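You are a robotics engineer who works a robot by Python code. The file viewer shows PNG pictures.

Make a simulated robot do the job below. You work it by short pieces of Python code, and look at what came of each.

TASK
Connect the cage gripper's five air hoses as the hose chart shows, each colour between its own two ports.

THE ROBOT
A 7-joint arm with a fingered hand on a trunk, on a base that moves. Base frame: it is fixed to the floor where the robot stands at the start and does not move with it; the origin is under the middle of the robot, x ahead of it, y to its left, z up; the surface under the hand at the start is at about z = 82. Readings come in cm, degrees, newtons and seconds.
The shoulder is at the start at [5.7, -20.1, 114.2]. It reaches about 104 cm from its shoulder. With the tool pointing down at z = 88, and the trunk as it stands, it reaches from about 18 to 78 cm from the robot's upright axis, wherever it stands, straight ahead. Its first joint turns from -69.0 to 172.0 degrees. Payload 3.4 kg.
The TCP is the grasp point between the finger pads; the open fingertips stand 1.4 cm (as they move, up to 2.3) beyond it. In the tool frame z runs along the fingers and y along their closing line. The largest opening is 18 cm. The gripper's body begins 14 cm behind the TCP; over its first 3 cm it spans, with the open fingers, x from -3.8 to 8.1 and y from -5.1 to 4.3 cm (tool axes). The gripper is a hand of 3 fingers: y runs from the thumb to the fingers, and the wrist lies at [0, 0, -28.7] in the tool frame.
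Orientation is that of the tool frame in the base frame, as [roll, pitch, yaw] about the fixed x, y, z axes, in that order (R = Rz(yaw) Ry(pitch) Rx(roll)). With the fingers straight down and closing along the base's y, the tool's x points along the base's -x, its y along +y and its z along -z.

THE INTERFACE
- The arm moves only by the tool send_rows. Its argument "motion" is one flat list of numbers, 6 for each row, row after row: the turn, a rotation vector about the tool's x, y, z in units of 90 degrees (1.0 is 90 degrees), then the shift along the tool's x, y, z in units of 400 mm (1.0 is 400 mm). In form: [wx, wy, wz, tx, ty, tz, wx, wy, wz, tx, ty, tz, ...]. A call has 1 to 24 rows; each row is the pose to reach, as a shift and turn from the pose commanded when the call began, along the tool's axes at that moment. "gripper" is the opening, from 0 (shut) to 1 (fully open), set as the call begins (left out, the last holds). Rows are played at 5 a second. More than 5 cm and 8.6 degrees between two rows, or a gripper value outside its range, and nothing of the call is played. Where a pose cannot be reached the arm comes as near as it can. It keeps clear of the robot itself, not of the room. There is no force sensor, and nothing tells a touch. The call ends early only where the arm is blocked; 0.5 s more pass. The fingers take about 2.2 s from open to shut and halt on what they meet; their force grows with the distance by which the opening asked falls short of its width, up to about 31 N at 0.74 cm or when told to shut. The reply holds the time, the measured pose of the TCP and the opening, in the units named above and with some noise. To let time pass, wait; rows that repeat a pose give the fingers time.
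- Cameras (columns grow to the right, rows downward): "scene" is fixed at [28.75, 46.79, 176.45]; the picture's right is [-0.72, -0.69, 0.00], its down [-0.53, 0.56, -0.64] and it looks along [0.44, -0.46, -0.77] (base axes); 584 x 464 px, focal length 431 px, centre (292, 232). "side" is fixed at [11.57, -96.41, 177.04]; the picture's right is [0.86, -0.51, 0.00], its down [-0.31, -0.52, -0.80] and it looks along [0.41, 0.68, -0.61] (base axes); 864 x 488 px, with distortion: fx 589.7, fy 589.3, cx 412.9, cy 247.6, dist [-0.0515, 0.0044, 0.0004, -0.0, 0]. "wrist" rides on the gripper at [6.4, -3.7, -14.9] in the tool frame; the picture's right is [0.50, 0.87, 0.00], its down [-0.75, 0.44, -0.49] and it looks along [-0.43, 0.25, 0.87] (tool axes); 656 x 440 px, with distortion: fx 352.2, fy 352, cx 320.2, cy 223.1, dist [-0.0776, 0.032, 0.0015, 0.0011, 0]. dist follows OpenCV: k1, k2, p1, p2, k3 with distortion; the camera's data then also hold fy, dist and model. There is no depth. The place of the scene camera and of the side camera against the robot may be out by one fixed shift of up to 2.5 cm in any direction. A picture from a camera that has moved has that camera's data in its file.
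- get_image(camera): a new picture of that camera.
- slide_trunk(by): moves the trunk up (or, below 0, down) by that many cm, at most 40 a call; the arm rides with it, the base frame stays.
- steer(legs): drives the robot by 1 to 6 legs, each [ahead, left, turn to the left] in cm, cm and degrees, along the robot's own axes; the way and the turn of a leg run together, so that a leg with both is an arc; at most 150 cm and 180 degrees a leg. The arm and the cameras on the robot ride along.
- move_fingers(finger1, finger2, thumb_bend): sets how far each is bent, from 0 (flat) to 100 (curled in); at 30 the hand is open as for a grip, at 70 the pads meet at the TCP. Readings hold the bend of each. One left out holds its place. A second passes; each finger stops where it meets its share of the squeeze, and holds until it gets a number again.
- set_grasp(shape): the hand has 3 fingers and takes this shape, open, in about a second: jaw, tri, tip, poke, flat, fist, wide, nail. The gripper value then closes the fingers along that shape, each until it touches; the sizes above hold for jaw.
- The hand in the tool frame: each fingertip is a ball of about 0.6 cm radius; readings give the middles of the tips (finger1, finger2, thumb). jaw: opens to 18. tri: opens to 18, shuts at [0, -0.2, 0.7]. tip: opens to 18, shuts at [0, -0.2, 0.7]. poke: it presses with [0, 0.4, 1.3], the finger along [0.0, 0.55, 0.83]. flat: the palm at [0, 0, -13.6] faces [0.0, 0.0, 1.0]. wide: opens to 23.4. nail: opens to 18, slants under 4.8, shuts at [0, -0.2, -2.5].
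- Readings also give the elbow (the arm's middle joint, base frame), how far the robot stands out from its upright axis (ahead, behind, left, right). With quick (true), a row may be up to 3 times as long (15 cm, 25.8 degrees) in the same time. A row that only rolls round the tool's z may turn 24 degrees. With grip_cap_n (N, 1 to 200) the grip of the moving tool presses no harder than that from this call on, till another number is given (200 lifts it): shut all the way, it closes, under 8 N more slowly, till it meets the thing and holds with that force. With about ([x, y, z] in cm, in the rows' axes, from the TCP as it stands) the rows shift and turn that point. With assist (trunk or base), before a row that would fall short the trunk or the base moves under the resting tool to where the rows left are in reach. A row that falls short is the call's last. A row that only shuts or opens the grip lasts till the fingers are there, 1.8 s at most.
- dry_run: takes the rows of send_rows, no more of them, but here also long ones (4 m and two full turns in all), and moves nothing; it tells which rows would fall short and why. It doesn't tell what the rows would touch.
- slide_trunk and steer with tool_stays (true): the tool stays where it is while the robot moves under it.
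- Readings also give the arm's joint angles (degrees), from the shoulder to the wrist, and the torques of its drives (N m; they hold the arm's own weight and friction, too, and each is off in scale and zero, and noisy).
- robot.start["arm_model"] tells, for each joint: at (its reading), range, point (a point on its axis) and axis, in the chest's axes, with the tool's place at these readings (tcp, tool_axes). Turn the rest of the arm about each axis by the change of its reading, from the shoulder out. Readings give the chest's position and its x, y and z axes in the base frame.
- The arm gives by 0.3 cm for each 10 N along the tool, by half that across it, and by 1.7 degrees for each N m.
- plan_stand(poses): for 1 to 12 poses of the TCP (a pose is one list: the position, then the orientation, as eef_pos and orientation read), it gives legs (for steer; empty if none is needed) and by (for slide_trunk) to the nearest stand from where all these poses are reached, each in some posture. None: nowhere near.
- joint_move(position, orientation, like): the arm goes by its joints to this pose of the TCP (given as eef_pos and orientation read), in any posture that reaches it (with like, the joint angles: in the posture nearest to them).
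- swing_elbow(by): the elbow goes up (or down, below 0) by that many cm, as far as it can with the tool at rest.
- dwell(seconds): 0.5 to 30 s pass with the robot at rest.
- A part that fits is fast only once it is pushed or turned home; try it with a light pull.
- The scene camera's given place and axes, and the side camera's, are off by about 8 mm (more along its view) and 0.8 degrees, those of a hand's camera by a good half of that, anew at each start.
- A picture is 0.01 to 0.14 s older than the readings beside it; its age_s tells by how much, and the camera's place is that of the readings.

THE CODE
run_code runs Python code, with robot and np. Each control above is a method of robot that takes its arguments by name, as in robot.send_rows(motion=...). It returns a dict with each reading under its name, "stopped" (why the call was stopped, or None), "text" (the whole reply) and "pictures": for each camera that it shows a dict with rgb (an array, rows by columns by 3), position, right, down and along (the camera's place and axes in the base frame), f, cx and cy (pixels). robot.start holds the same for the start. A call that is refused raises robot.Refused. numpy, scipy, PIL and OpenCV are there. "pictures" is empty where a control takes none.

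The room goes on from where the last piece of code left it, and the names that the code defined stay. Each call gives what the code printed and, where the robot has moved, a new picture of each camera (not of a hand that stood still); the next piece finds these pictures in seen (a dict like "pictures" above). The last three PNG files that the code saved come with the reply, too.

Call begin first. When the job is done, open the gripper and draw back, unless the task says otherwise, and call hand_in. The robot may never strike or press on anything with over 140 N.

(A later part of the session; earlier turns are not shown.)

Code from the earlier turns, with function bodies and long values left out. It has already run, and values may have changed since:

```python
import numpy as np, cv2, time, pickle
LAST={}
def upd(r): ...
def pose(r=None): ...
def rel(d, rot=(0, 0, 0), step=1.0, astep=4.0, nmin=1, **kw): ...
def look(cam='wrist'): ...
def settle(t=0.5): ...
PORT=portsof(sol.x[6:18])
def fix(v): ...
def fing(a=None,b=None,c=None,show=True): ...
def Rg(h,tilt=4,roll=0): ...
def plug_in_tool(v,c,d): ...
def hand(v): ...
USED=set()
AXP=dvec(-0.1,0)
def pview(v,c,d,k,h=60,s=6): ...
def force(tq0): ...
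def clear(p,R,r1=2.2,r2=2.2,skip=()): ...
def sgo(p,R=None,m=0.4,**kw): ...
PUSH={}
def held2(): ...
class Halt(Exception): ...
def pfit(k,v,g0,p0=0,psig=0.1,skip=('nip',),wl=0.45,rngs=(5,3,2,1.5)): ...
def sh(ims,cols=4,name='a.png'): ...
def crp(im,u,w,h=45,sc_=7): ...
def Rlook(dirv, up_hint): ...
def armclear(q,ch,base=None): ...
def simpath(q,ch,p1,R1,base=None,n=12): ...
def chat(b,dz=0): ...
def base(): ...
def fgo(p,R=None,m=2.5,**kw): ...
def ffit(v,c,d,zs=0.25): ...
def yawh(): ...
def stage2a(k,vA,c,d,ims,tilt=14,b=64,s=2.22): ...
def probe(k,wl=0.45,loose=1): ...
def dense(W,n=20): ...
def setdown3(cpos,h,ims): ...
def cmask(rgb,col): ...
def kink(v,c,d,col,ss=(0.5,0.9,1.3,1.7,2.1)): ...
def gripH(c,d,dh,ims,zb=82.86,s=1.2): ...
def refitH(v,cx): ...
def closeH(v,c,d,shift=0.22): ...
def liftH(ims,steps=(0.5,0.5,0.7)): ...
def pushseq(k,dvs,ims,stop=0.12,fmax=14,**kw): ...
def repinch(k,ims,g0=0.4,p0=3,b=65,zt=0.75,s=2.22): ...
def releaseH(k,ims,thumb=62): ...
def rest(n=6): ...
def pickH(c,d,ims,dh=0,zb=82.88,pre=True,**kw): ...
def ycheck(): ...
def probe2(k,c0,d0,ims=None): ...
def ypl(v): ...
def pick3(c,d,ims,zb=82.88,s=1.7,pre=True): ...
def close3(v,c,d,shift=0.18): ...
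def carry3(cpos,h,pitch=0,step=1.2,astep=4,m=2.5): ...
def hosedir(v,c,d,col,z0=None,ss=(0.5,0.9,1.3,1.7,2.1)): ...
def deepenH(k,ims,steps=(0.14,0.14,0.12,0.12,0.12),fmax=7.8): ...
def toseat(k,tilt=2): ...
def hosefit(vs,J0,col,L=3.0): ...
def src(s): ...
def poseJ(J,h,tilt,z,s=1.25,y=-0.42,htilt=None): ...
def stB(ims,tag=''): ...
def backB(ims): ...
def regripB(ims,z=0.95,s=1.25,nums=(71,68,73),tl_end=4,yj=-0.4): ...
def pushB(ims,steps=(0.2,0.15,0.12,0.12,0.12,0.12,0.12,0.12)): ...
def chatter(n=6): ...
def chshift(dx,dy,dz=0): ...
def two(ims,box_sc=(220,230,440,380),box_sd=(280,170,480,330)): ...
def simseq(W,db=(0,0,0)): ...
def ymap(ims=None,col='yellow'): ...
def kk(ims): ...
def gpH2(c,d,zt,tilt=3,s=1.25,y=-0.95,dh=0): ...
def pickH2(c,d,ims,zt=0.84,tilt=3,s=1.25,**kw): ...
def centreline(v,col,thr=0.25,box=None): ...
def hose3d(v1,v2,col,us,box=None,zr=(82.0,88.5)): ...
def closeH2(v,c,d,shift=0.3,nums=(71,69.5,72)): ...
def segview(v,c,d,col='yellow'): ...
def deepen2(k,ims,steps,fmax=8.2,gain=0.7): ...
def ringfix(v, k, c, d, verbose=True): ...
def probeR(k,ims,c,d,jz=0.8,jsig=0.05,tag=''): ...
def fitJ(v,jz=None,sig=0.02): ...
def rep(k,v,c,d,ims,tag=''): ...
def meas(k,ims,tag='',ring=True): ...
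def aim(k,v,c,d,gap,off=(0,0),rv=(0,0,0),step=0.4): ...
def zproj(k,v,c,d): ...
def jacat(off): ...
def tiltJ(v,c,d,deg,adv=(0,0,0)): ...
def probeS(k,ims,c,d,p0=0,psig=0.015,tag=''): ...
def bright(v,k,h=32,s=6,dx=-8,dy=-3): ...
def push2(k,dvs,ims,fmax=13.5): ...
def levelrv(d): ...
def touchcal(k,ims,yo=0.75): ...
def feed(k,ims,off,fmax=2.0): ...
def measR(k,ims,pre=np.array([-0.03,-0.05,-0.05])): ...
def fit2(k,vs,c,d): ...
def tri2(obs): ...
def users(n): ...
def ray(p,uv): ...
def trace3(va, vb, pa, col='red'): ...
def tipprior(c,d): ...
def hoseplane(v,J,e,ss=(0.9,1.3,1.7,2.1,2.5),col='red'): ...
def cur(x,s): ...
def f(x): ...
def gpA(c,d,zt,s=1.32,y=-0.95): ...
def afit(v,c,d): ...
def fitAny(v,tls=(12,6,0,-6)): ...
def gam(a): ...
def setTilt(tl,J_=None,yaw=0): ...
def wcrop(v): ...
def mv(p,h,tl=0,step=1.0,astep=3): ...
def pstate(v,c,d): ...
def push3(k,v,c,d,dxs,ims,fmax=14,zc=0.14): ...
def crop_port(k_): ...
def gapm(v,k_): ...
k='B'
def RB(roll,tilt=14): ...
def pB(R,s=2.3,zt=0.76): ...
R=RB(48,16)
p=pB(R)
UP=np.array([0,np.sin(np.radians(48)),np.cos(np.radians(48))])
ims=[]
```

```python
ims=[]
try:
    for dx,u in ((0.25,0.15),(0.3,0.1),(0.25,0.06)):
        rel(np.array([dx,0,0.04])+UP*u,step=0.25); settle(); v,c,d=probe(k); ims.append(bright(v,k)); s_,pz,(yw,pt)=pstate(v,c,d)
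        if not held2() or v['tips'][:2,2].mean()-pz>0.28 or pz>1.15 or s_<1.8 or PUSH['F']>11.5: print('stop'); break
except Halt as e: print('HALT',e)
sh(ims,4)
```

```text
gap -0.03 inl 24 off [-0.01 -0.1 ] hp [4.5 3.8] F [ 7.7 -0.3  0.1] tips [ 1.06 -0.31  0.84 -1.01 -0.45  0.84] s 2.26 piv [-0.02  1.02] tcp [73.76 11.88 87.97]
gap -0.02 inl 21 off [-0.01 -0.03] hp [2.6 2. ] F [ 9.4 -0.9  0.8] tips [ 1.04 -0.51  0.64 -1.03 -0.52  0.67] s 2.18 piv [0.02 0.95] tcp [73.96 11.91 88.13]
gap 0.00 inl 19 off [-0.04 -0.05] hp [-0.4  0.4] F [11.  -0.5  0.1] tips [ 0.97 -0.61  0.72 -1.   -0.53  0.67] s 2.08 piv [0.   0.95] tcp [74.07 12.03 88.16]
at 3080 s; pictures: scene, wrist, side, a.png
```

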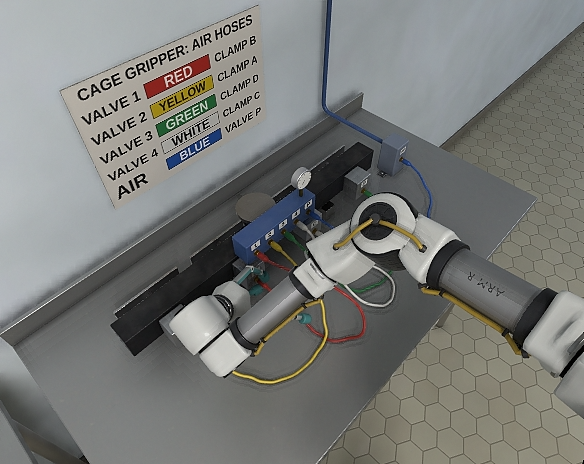

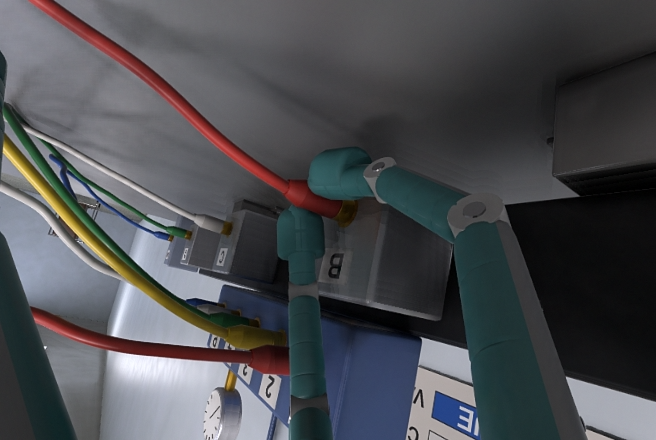

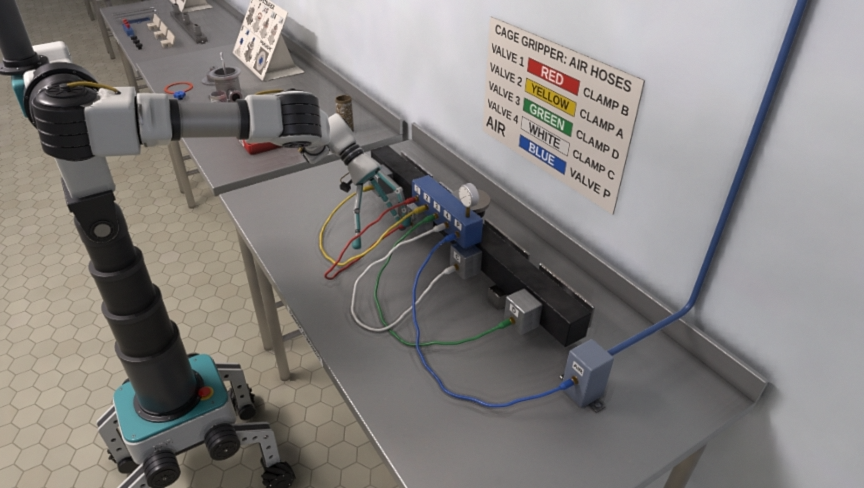

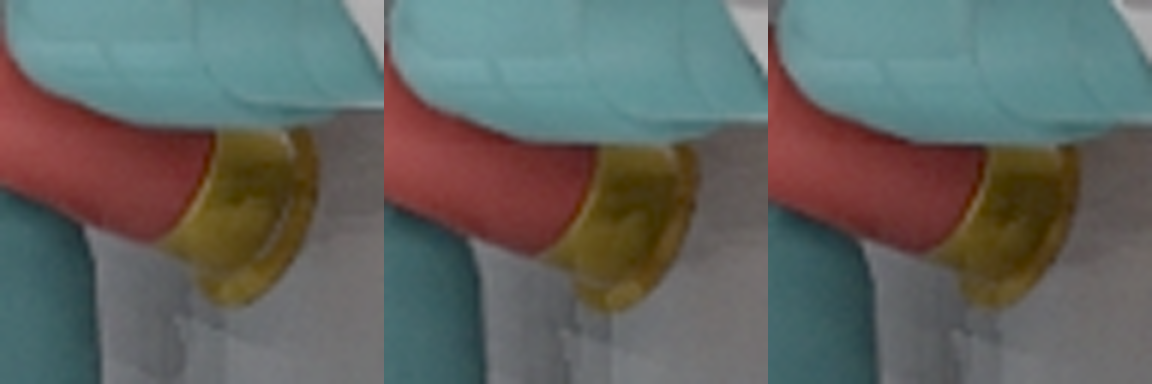

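```python
ims=[]
try:
    for i in range(5):
        rel(np.array([-0.4,0,-0.02])-UP*0.08,step=0.3); settle(); v,c,d=probe(k)
        if not held2() or PUSH['F']<-2.5: break
    ims.append(bright(v,k))
    fing(66.5,66.5,show=False); rel([-0.2,0,0],step=0.3); fing(65.3,65.3,show=False); rest(); v=fix(look()); ims.append(bright(v,k))
    R=pose()[1]
    rel(-R[:,2]*3,step=0.7); rel(-R[:,2]*6,step=1.2); USED.add(k)
    if not fgo(np.array([65,23,102.]),RB(20,12),step=1.5,astep=4): raise Halt('m')
except Halt as e: print('HALT',e)
sh(ims,4)
```

```text
gap -0.10 inl 18 off [-0.01  0.04] hp [-0.3 -0.1] F [ 6.6 -1.8 -0.2] tips [ 0.97 -0.61  0.72 -1.   -0.53  0.67] s 2.20 piv [-0.02  0.99] tcp [74.01 12.1  88.29]
gap -0.08 inl 18 off [-0.05 -0.07] hp [1.3 0.5] F [ 3.  -2.6 -0.7] tips [ 0.97 -0.35  0.68 -1.04 -0.26  0.74] s 2.22 piv [0.01 1.01] tcp [73.72 11.93 88.14]
gap -0.03 inl 20 off [-0.03 -0.04] hp [0.6 0.6] F [-0.1 -1.7 -0.4] tips [ 1.01 -0.06  0.72 -1.02 -0.09  0.83] s 2.26 piv [0.01 1.06] tcp [73.4  11.96 88.15]
gap 0.04 inl 22 off [-0.06 -0.07] hp [0.8 1.5] F [-2.6 -2.1 -0.3] tips [ 1.03  0.28  0.87 -1.    0.11  1.01] s 2.24 piv [0.05 1.  ] tcp [73.11 11.8  88.03]
sim [  94.   27. -102.  110.   75.  -97.   82.] (9.3, 'top') 0.000
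   at [ 65.  23. 102.] [93.7, 26.0, -101.8, 110.4, 75.1, -98.1, 82.7] [45.44, -0.94, 133.96] [(18.6, 'top'), (34.7, 'wall')]
at 3094 s; pictures: scene, wrist, side, a.png
```

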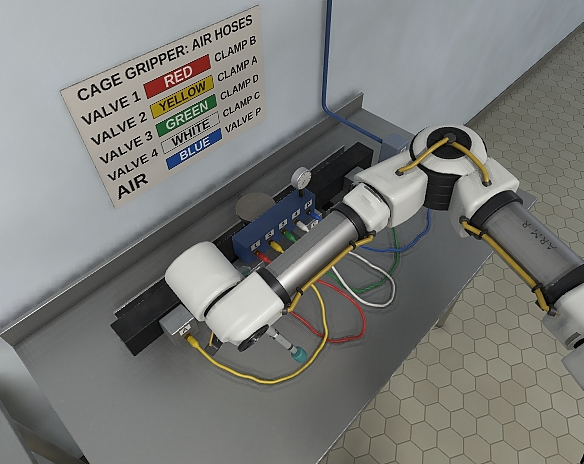

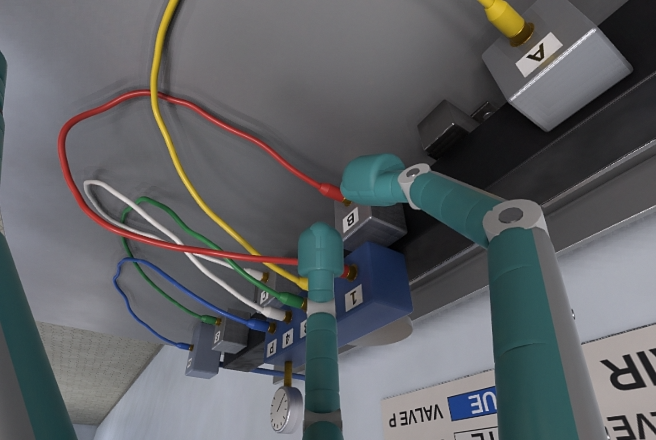

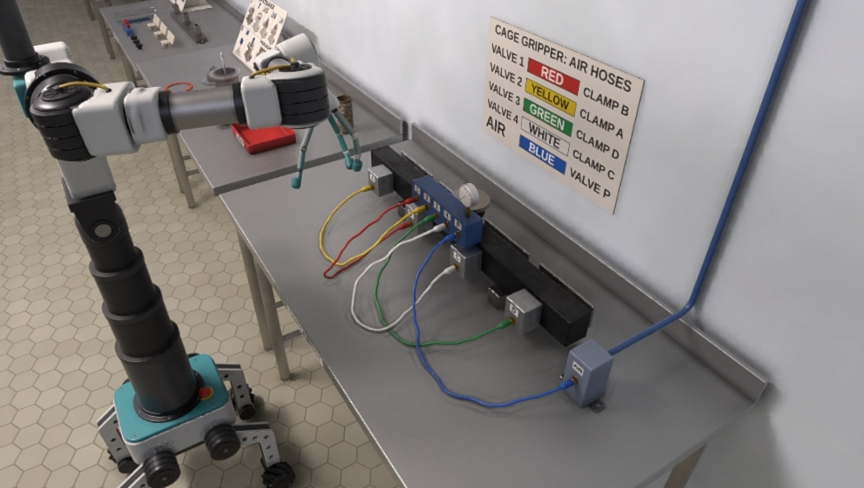

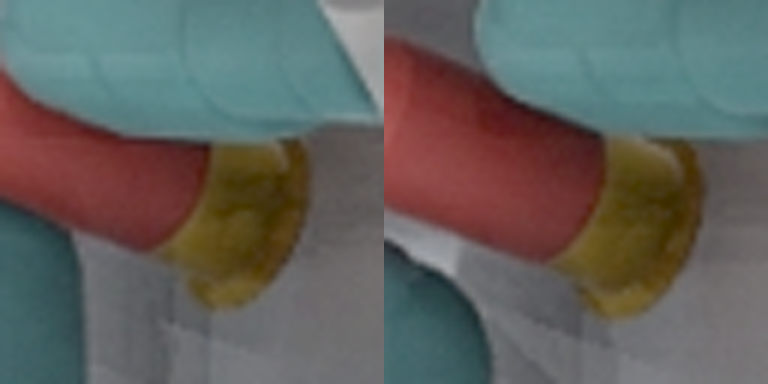

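```python
INS={}; R=Rg(0,10)
try:
    if not fgo(np.array([66,24,103.]),R,step=1.5): raise Halt('m')
    fing(35,35,35); settle(20.0)
    for y in (34,24,12):
        if fgo(np.array([66,y,103.]),R,step=2.5): rest(); INS[y]=fix(look())
    if not fgo(np.array([66,28,104.]),R,step=2.5): raise Halt('m')
    r=robot.steer(legs=[[-1.5,-26,0]]); upd(r); print(r['stopped'],pose()[0],base()); rest()
    for y in (5,2,-4,-8,-24,-38,-46):
        if fgo(np.array([66,y,103.]),R,step=2.5): rest(); INS[y]=fix(look())
except Halt as e: print('HALT',e)
for k_,ys in (('1',(12,)),('2',(12,5)),('3',(12,5)),('4',(5,2)),('P',(2,-4)),('B',(12,5,2)),('A',(34,24)),('C',(-8,-4,2)),('D',(-24,-38)),('AIR',(-38,-46))):
    out=[]
    for y in ys:
        try: out.append(gapm(INS[y],k_)[:3])
        except Exception as e: out.append('-')
    print(k_,out)
sh([crop_port(k_) for k_ in ('1','2','3','4','P','B','A','D','C','AIR')],5)
```

```text
sim [ 91.  37. -94. 112.  79. -84.  76.] (18.8, 'top') 0.000
   at [ 65.9  24.1 103. ] [90.6, 36.9, -93.2, 112.7, 78.7, -85.1, 76.5] [42.47, -7.36, 132.32] [(20.2, 'top'), (33.6, 'wall')]
(35, 35, 35) [[7.32, 4.33, 0.75], [-7.23, 4.24, 0.93], [-0.03, -8.47, 0.72]] [35.0, 35.0, 36.0] None
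sim [ 90.  24. -93. 105.  79. -86.  82.] (19.9, 'top') 0.000
   at [ 66.1  33.9 103. ] [89.6, 24.1, -91.7, 105.8, 78.8, -86.7, 82.3] [45.81, 0.15, 131.52] [(20.3, 'top'), (33.4, 'wall')]
sim [ 89.  37. -92. 112.  79. -85.  75.] (19.9, 'top') 0.000
   at [ 65.8  24.  103. ] [88.6, 36.9, -90.8, 112.7, 78.0, -86.7, 76.2] [42.34, -7.4, 131.42] [(20.1, 'top'), (33.6, 'wall')]
sim [ 88.  52. -91. 114.  79. -84.  64.] (19.9, 'top') 0.000
   at [ 66.1  11.7 103. ] [87.2, 51.2, -88.8, 114.7, 78.4, -85.4, 63.9] [36.18, -14.8, 130.86] [(20.1, 'top'), (33.4, 'wall')]
sim [ 88.  32. -89. 110.  78. -88.  78.] (20.2, 'top') 0.000
   at [ 65.9  28.2 104. ] [86.9, 31.6, -87.2, 110.2, 77.2, -89.9, 78.5] [44.08, -4.45, 130.14] [(21.2, 'top'), (33.4, 'wall')]
None [ 64.65   1.81 104.01] [5.97 7.45 0.1 ]
sim [ 86.  28. -88. 105.  77. -89.  77.] (19.9, 'top') 0.000
   at [ 66.    5.  102.9] [86.0, 27.6, -87.5, 105.5, 76.5, -89.0, 77.9] [43.94, -27.88, 129.47] [(20.0, 'top'), (33.5, 'wall')]
sim [ 86.  31. -88. 107.  77. -89.  76.] (19.9, 'top') 0.000
   at [ 65.9   1.7 103. ] [85.8, 31.1, -87.4, 107.6, 76.1, -89.4, 76.3] [42.61, -30.07, 129.77] [(19.9, 'top'), (33.4, 'wall')]
sim [ 85.  39. -87. 110.  77. -88.  71.] (19.9, 'top') 0.000
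   at [ 66.   -4.1 103. ] [85.9, 38.2, -87.3, 110.1, 76.6, -88.3, 71.9] [40.5, -34.1, 129.69] [(20.1, 'top'), (33.3, 'wall')]
sim [ 85.  43. -87. 111.  77. -87.  68.] (19.9, 'top') 0.000
   at [ 66.  -8. 103.] [85.3, 43.0, -86.6, 111.4, 76.7, -87.9, 68.4] [38.74, -36.75, 129.88] [(20.0, 'top'), (33.4, 'wall')]
sim [ 84.  60. -85. 109.  79. -84.  50.] (19.9, 'top') 0.000
   at [ 65.8 -24.  102.8] [84.6, 59.6, -85.4, 109.7, 79.4, -84.3, 50.5] [30.3, -44.23, 130.21] [(20.0, 'top'), (33.5, 'wall')]
sim [ 84.  68. -85.  99.  83. -81.  31.] (19.9, 'top') 0.000
   at [ 65.8 -38.  103.2] [82.8, 68.5, -82.2, 100.2, 81.7, -82.7, 32.3] [25.43, -47.3, 130.6] [(20.4, 'top'), (33.6, 'wall')]
sim [ 83.  70. -82.  89.  84. -81.  19.] (19.9, 'top') 0.000
   at [ 66.2 -46.  103. ] [81.8, 70.4, -80.4, 90.2, 83.4, -82.0, 19.8] [24.14, -48.34, 130.38] [(20.3, 'top'), (31.1, 'leg')]
1 [(0.03, [1.1, -2.4], 39)]
2 [(-0.03, [-0.5, -0.4], 39), '-']
3 [(-0.05, [-2.4, 1.8], 40), (-0.03, [-0.3, -0.5], 36)]
4 [(-0.02, [-1.6, 0.9], 39), (-0.01, [-1.1, 0.7], 40)]
P [(0.05, [1.4, -1.3], 40), (0.09, [1.7, -1.7], 39)]
B [(0.04, [2.0, 0.1], 40), (0.04, [2.6, 0.8], 40), (0.04, [3.0, 0.8], 40)]
A [(-0.03, [-1.0, -1.1], 37), (-0.03, [-0.5, -1.1], 39)]
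C [(0.02, [0.8, -1.0], 38), (-0.0, [0.6, -1.5], 39), (-0.02, [-0.0, -1.2], 40)]
D [(0.01, [-0.4, 0.4], 38), (0.03, [-0.4, 0.2], 40)]
AIR [(0.0, [-2.2, 0.5], 40), (-0.0, [-1.7, 0.4], 40)]
at 3144 s; pictures: scene, wrist, side, a.png
```

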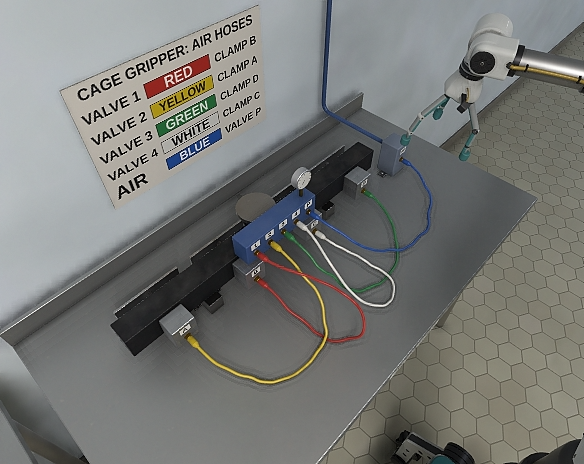

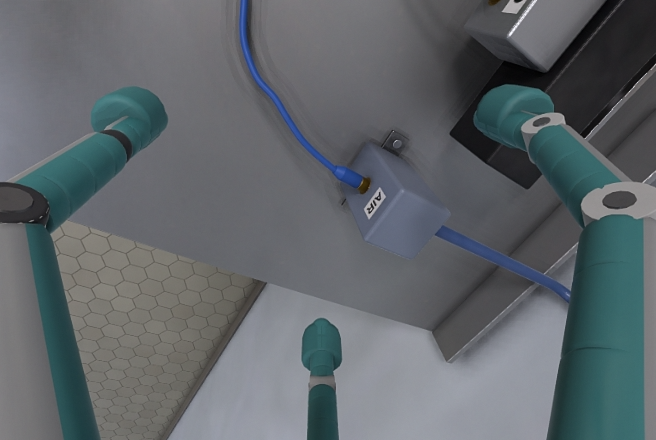

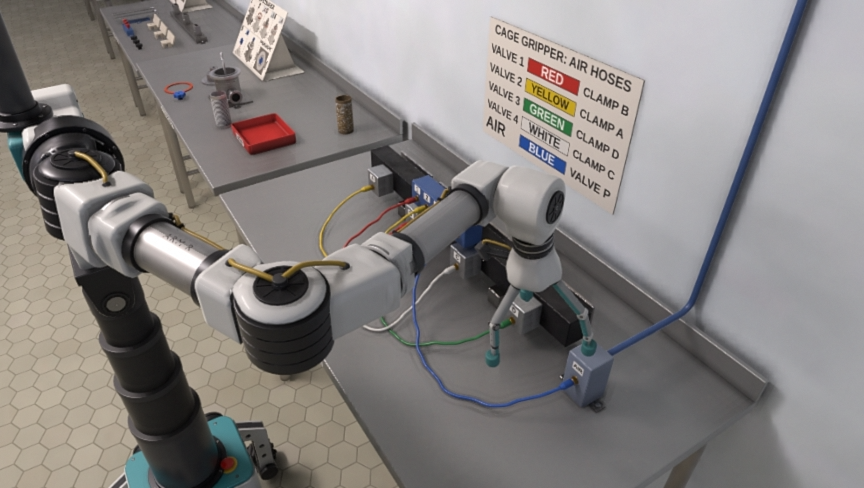

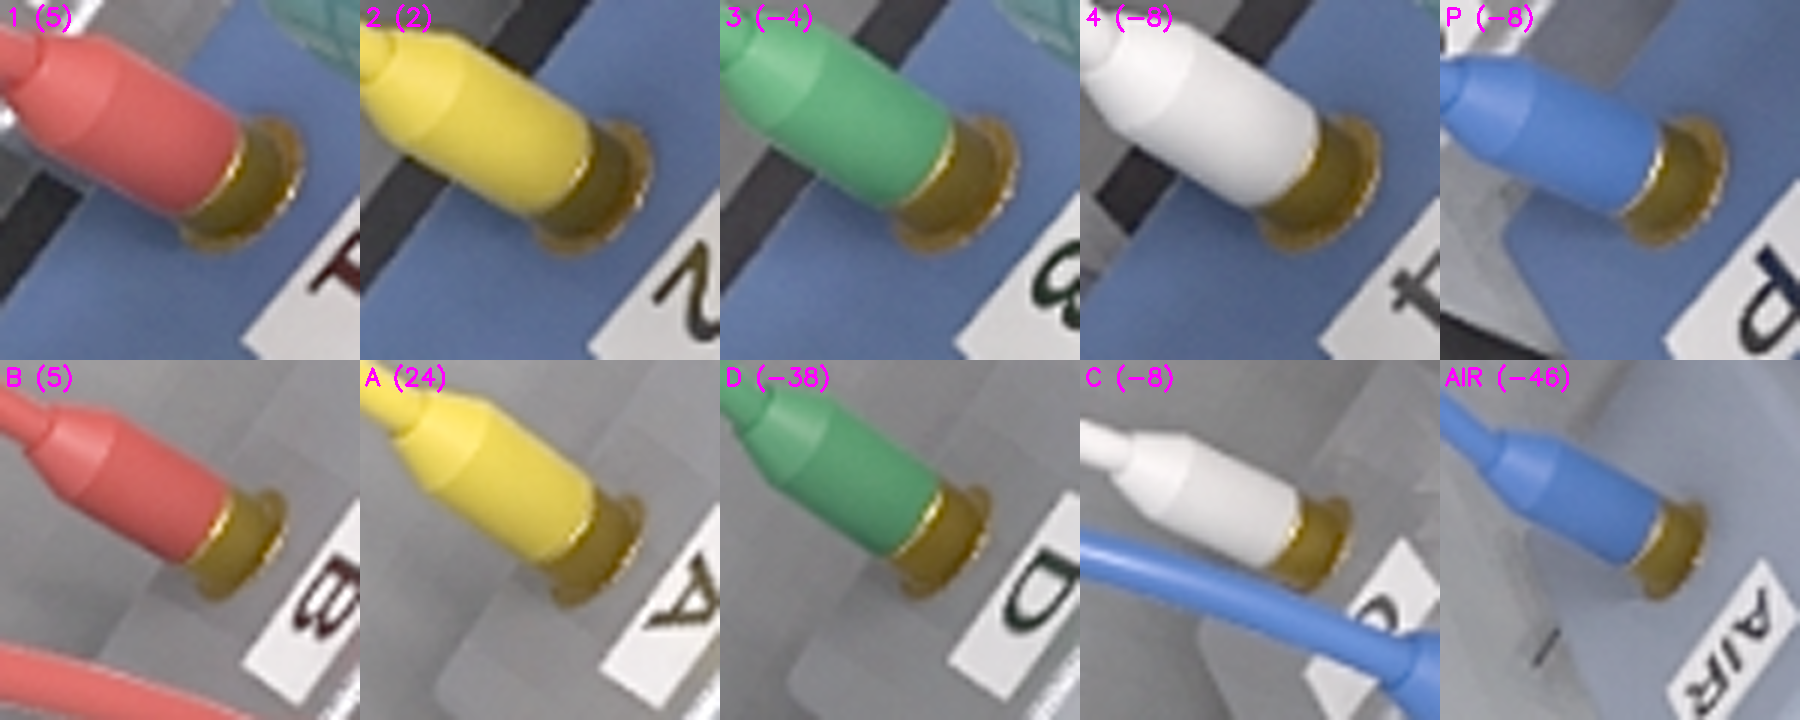

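```python
ok=fgo(np.array([50,-36,112.]),Rg(0,0),step=2.5)
r=robot.send_rows(motion=[0,0,0,0,0,0],gripper=1.0); upd(r); settle(3.0)
print(pose()[0],LAST['grip_width'],np.ravel(LAST['fingertips']))
s=robot.get_image(camera='scene')['pictures']['scene']
sh([cv2.resize(np.ascontiguousarray(s['rgb'][0:400,50:470]),None,fx=2.5,fy=2.5,interpolation=cv2.INTER_CUBIC)],1)
```

```text
sim [  90.   81.  -75.  121.   97. -102.   40.] (21.0, 'top') 0.000
   at [ 50.  -36.1 112. ] [87.3, 81.6, -72.4, 121.4, 97.0, -102.5, 40.8] [17.06, -50.2, 133.01] [(29.4, 'top'), (40.9, 'leg')]
[ 49.96 -35.98 112.04] 17.84 [ 8.44  4.8   0.83 -8.35  4.9   0.83 -0.01 -9.56  0.69]
at 3150 s; pictures: scene, wrist, side, a.png
```

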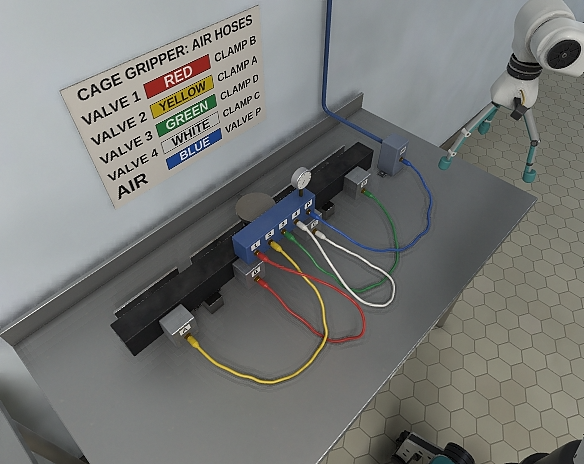

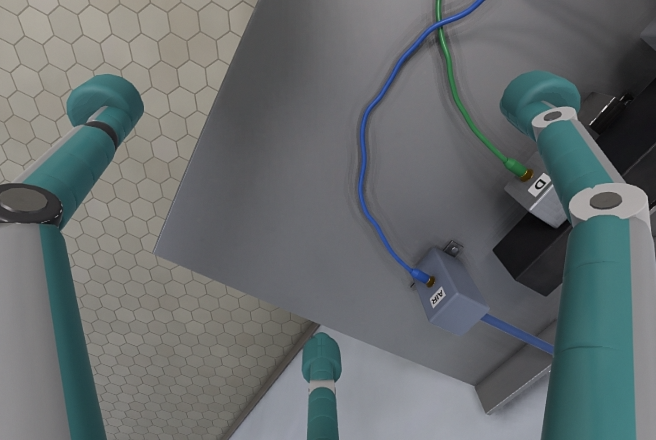

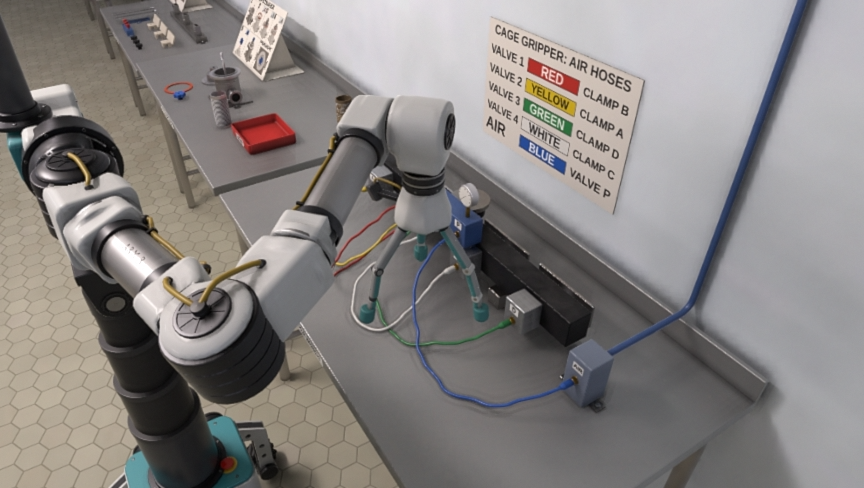

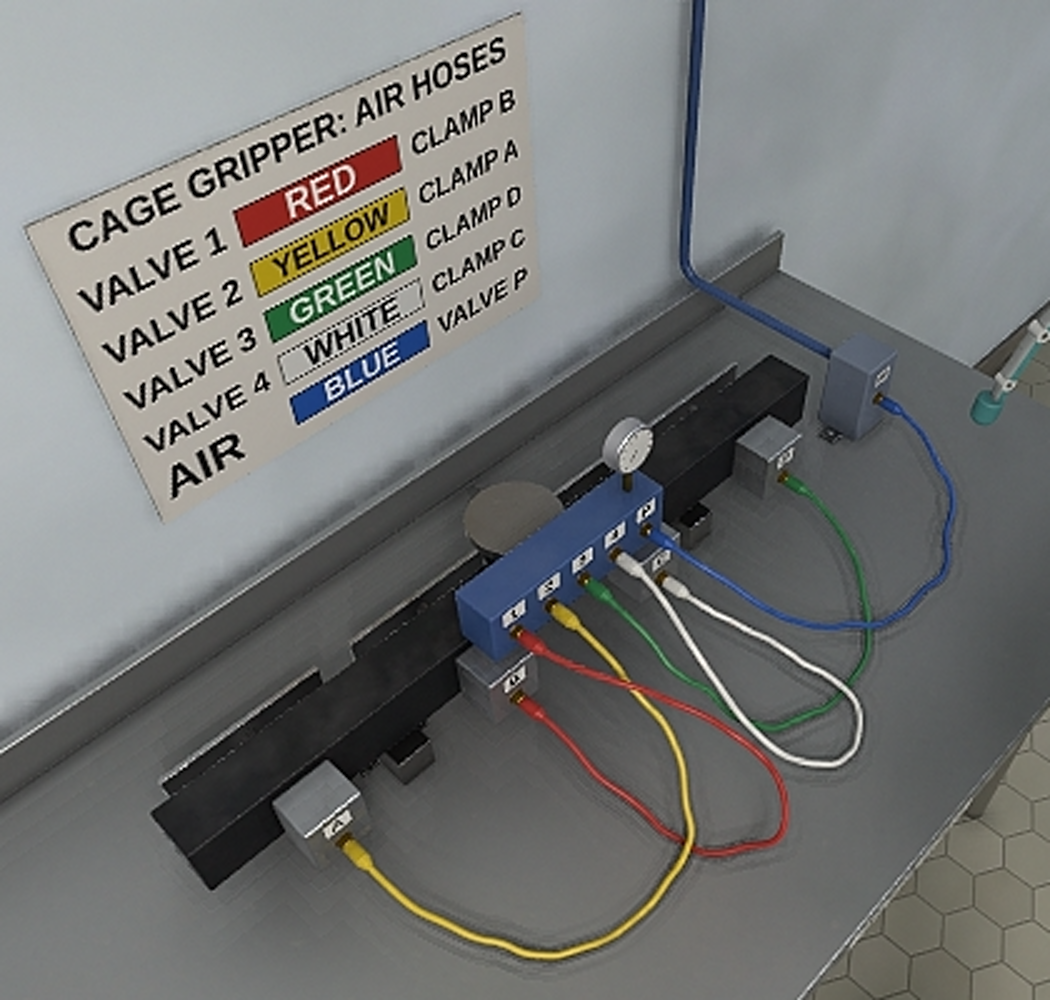

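Request:
hand_in()

```text
Handed in.
```

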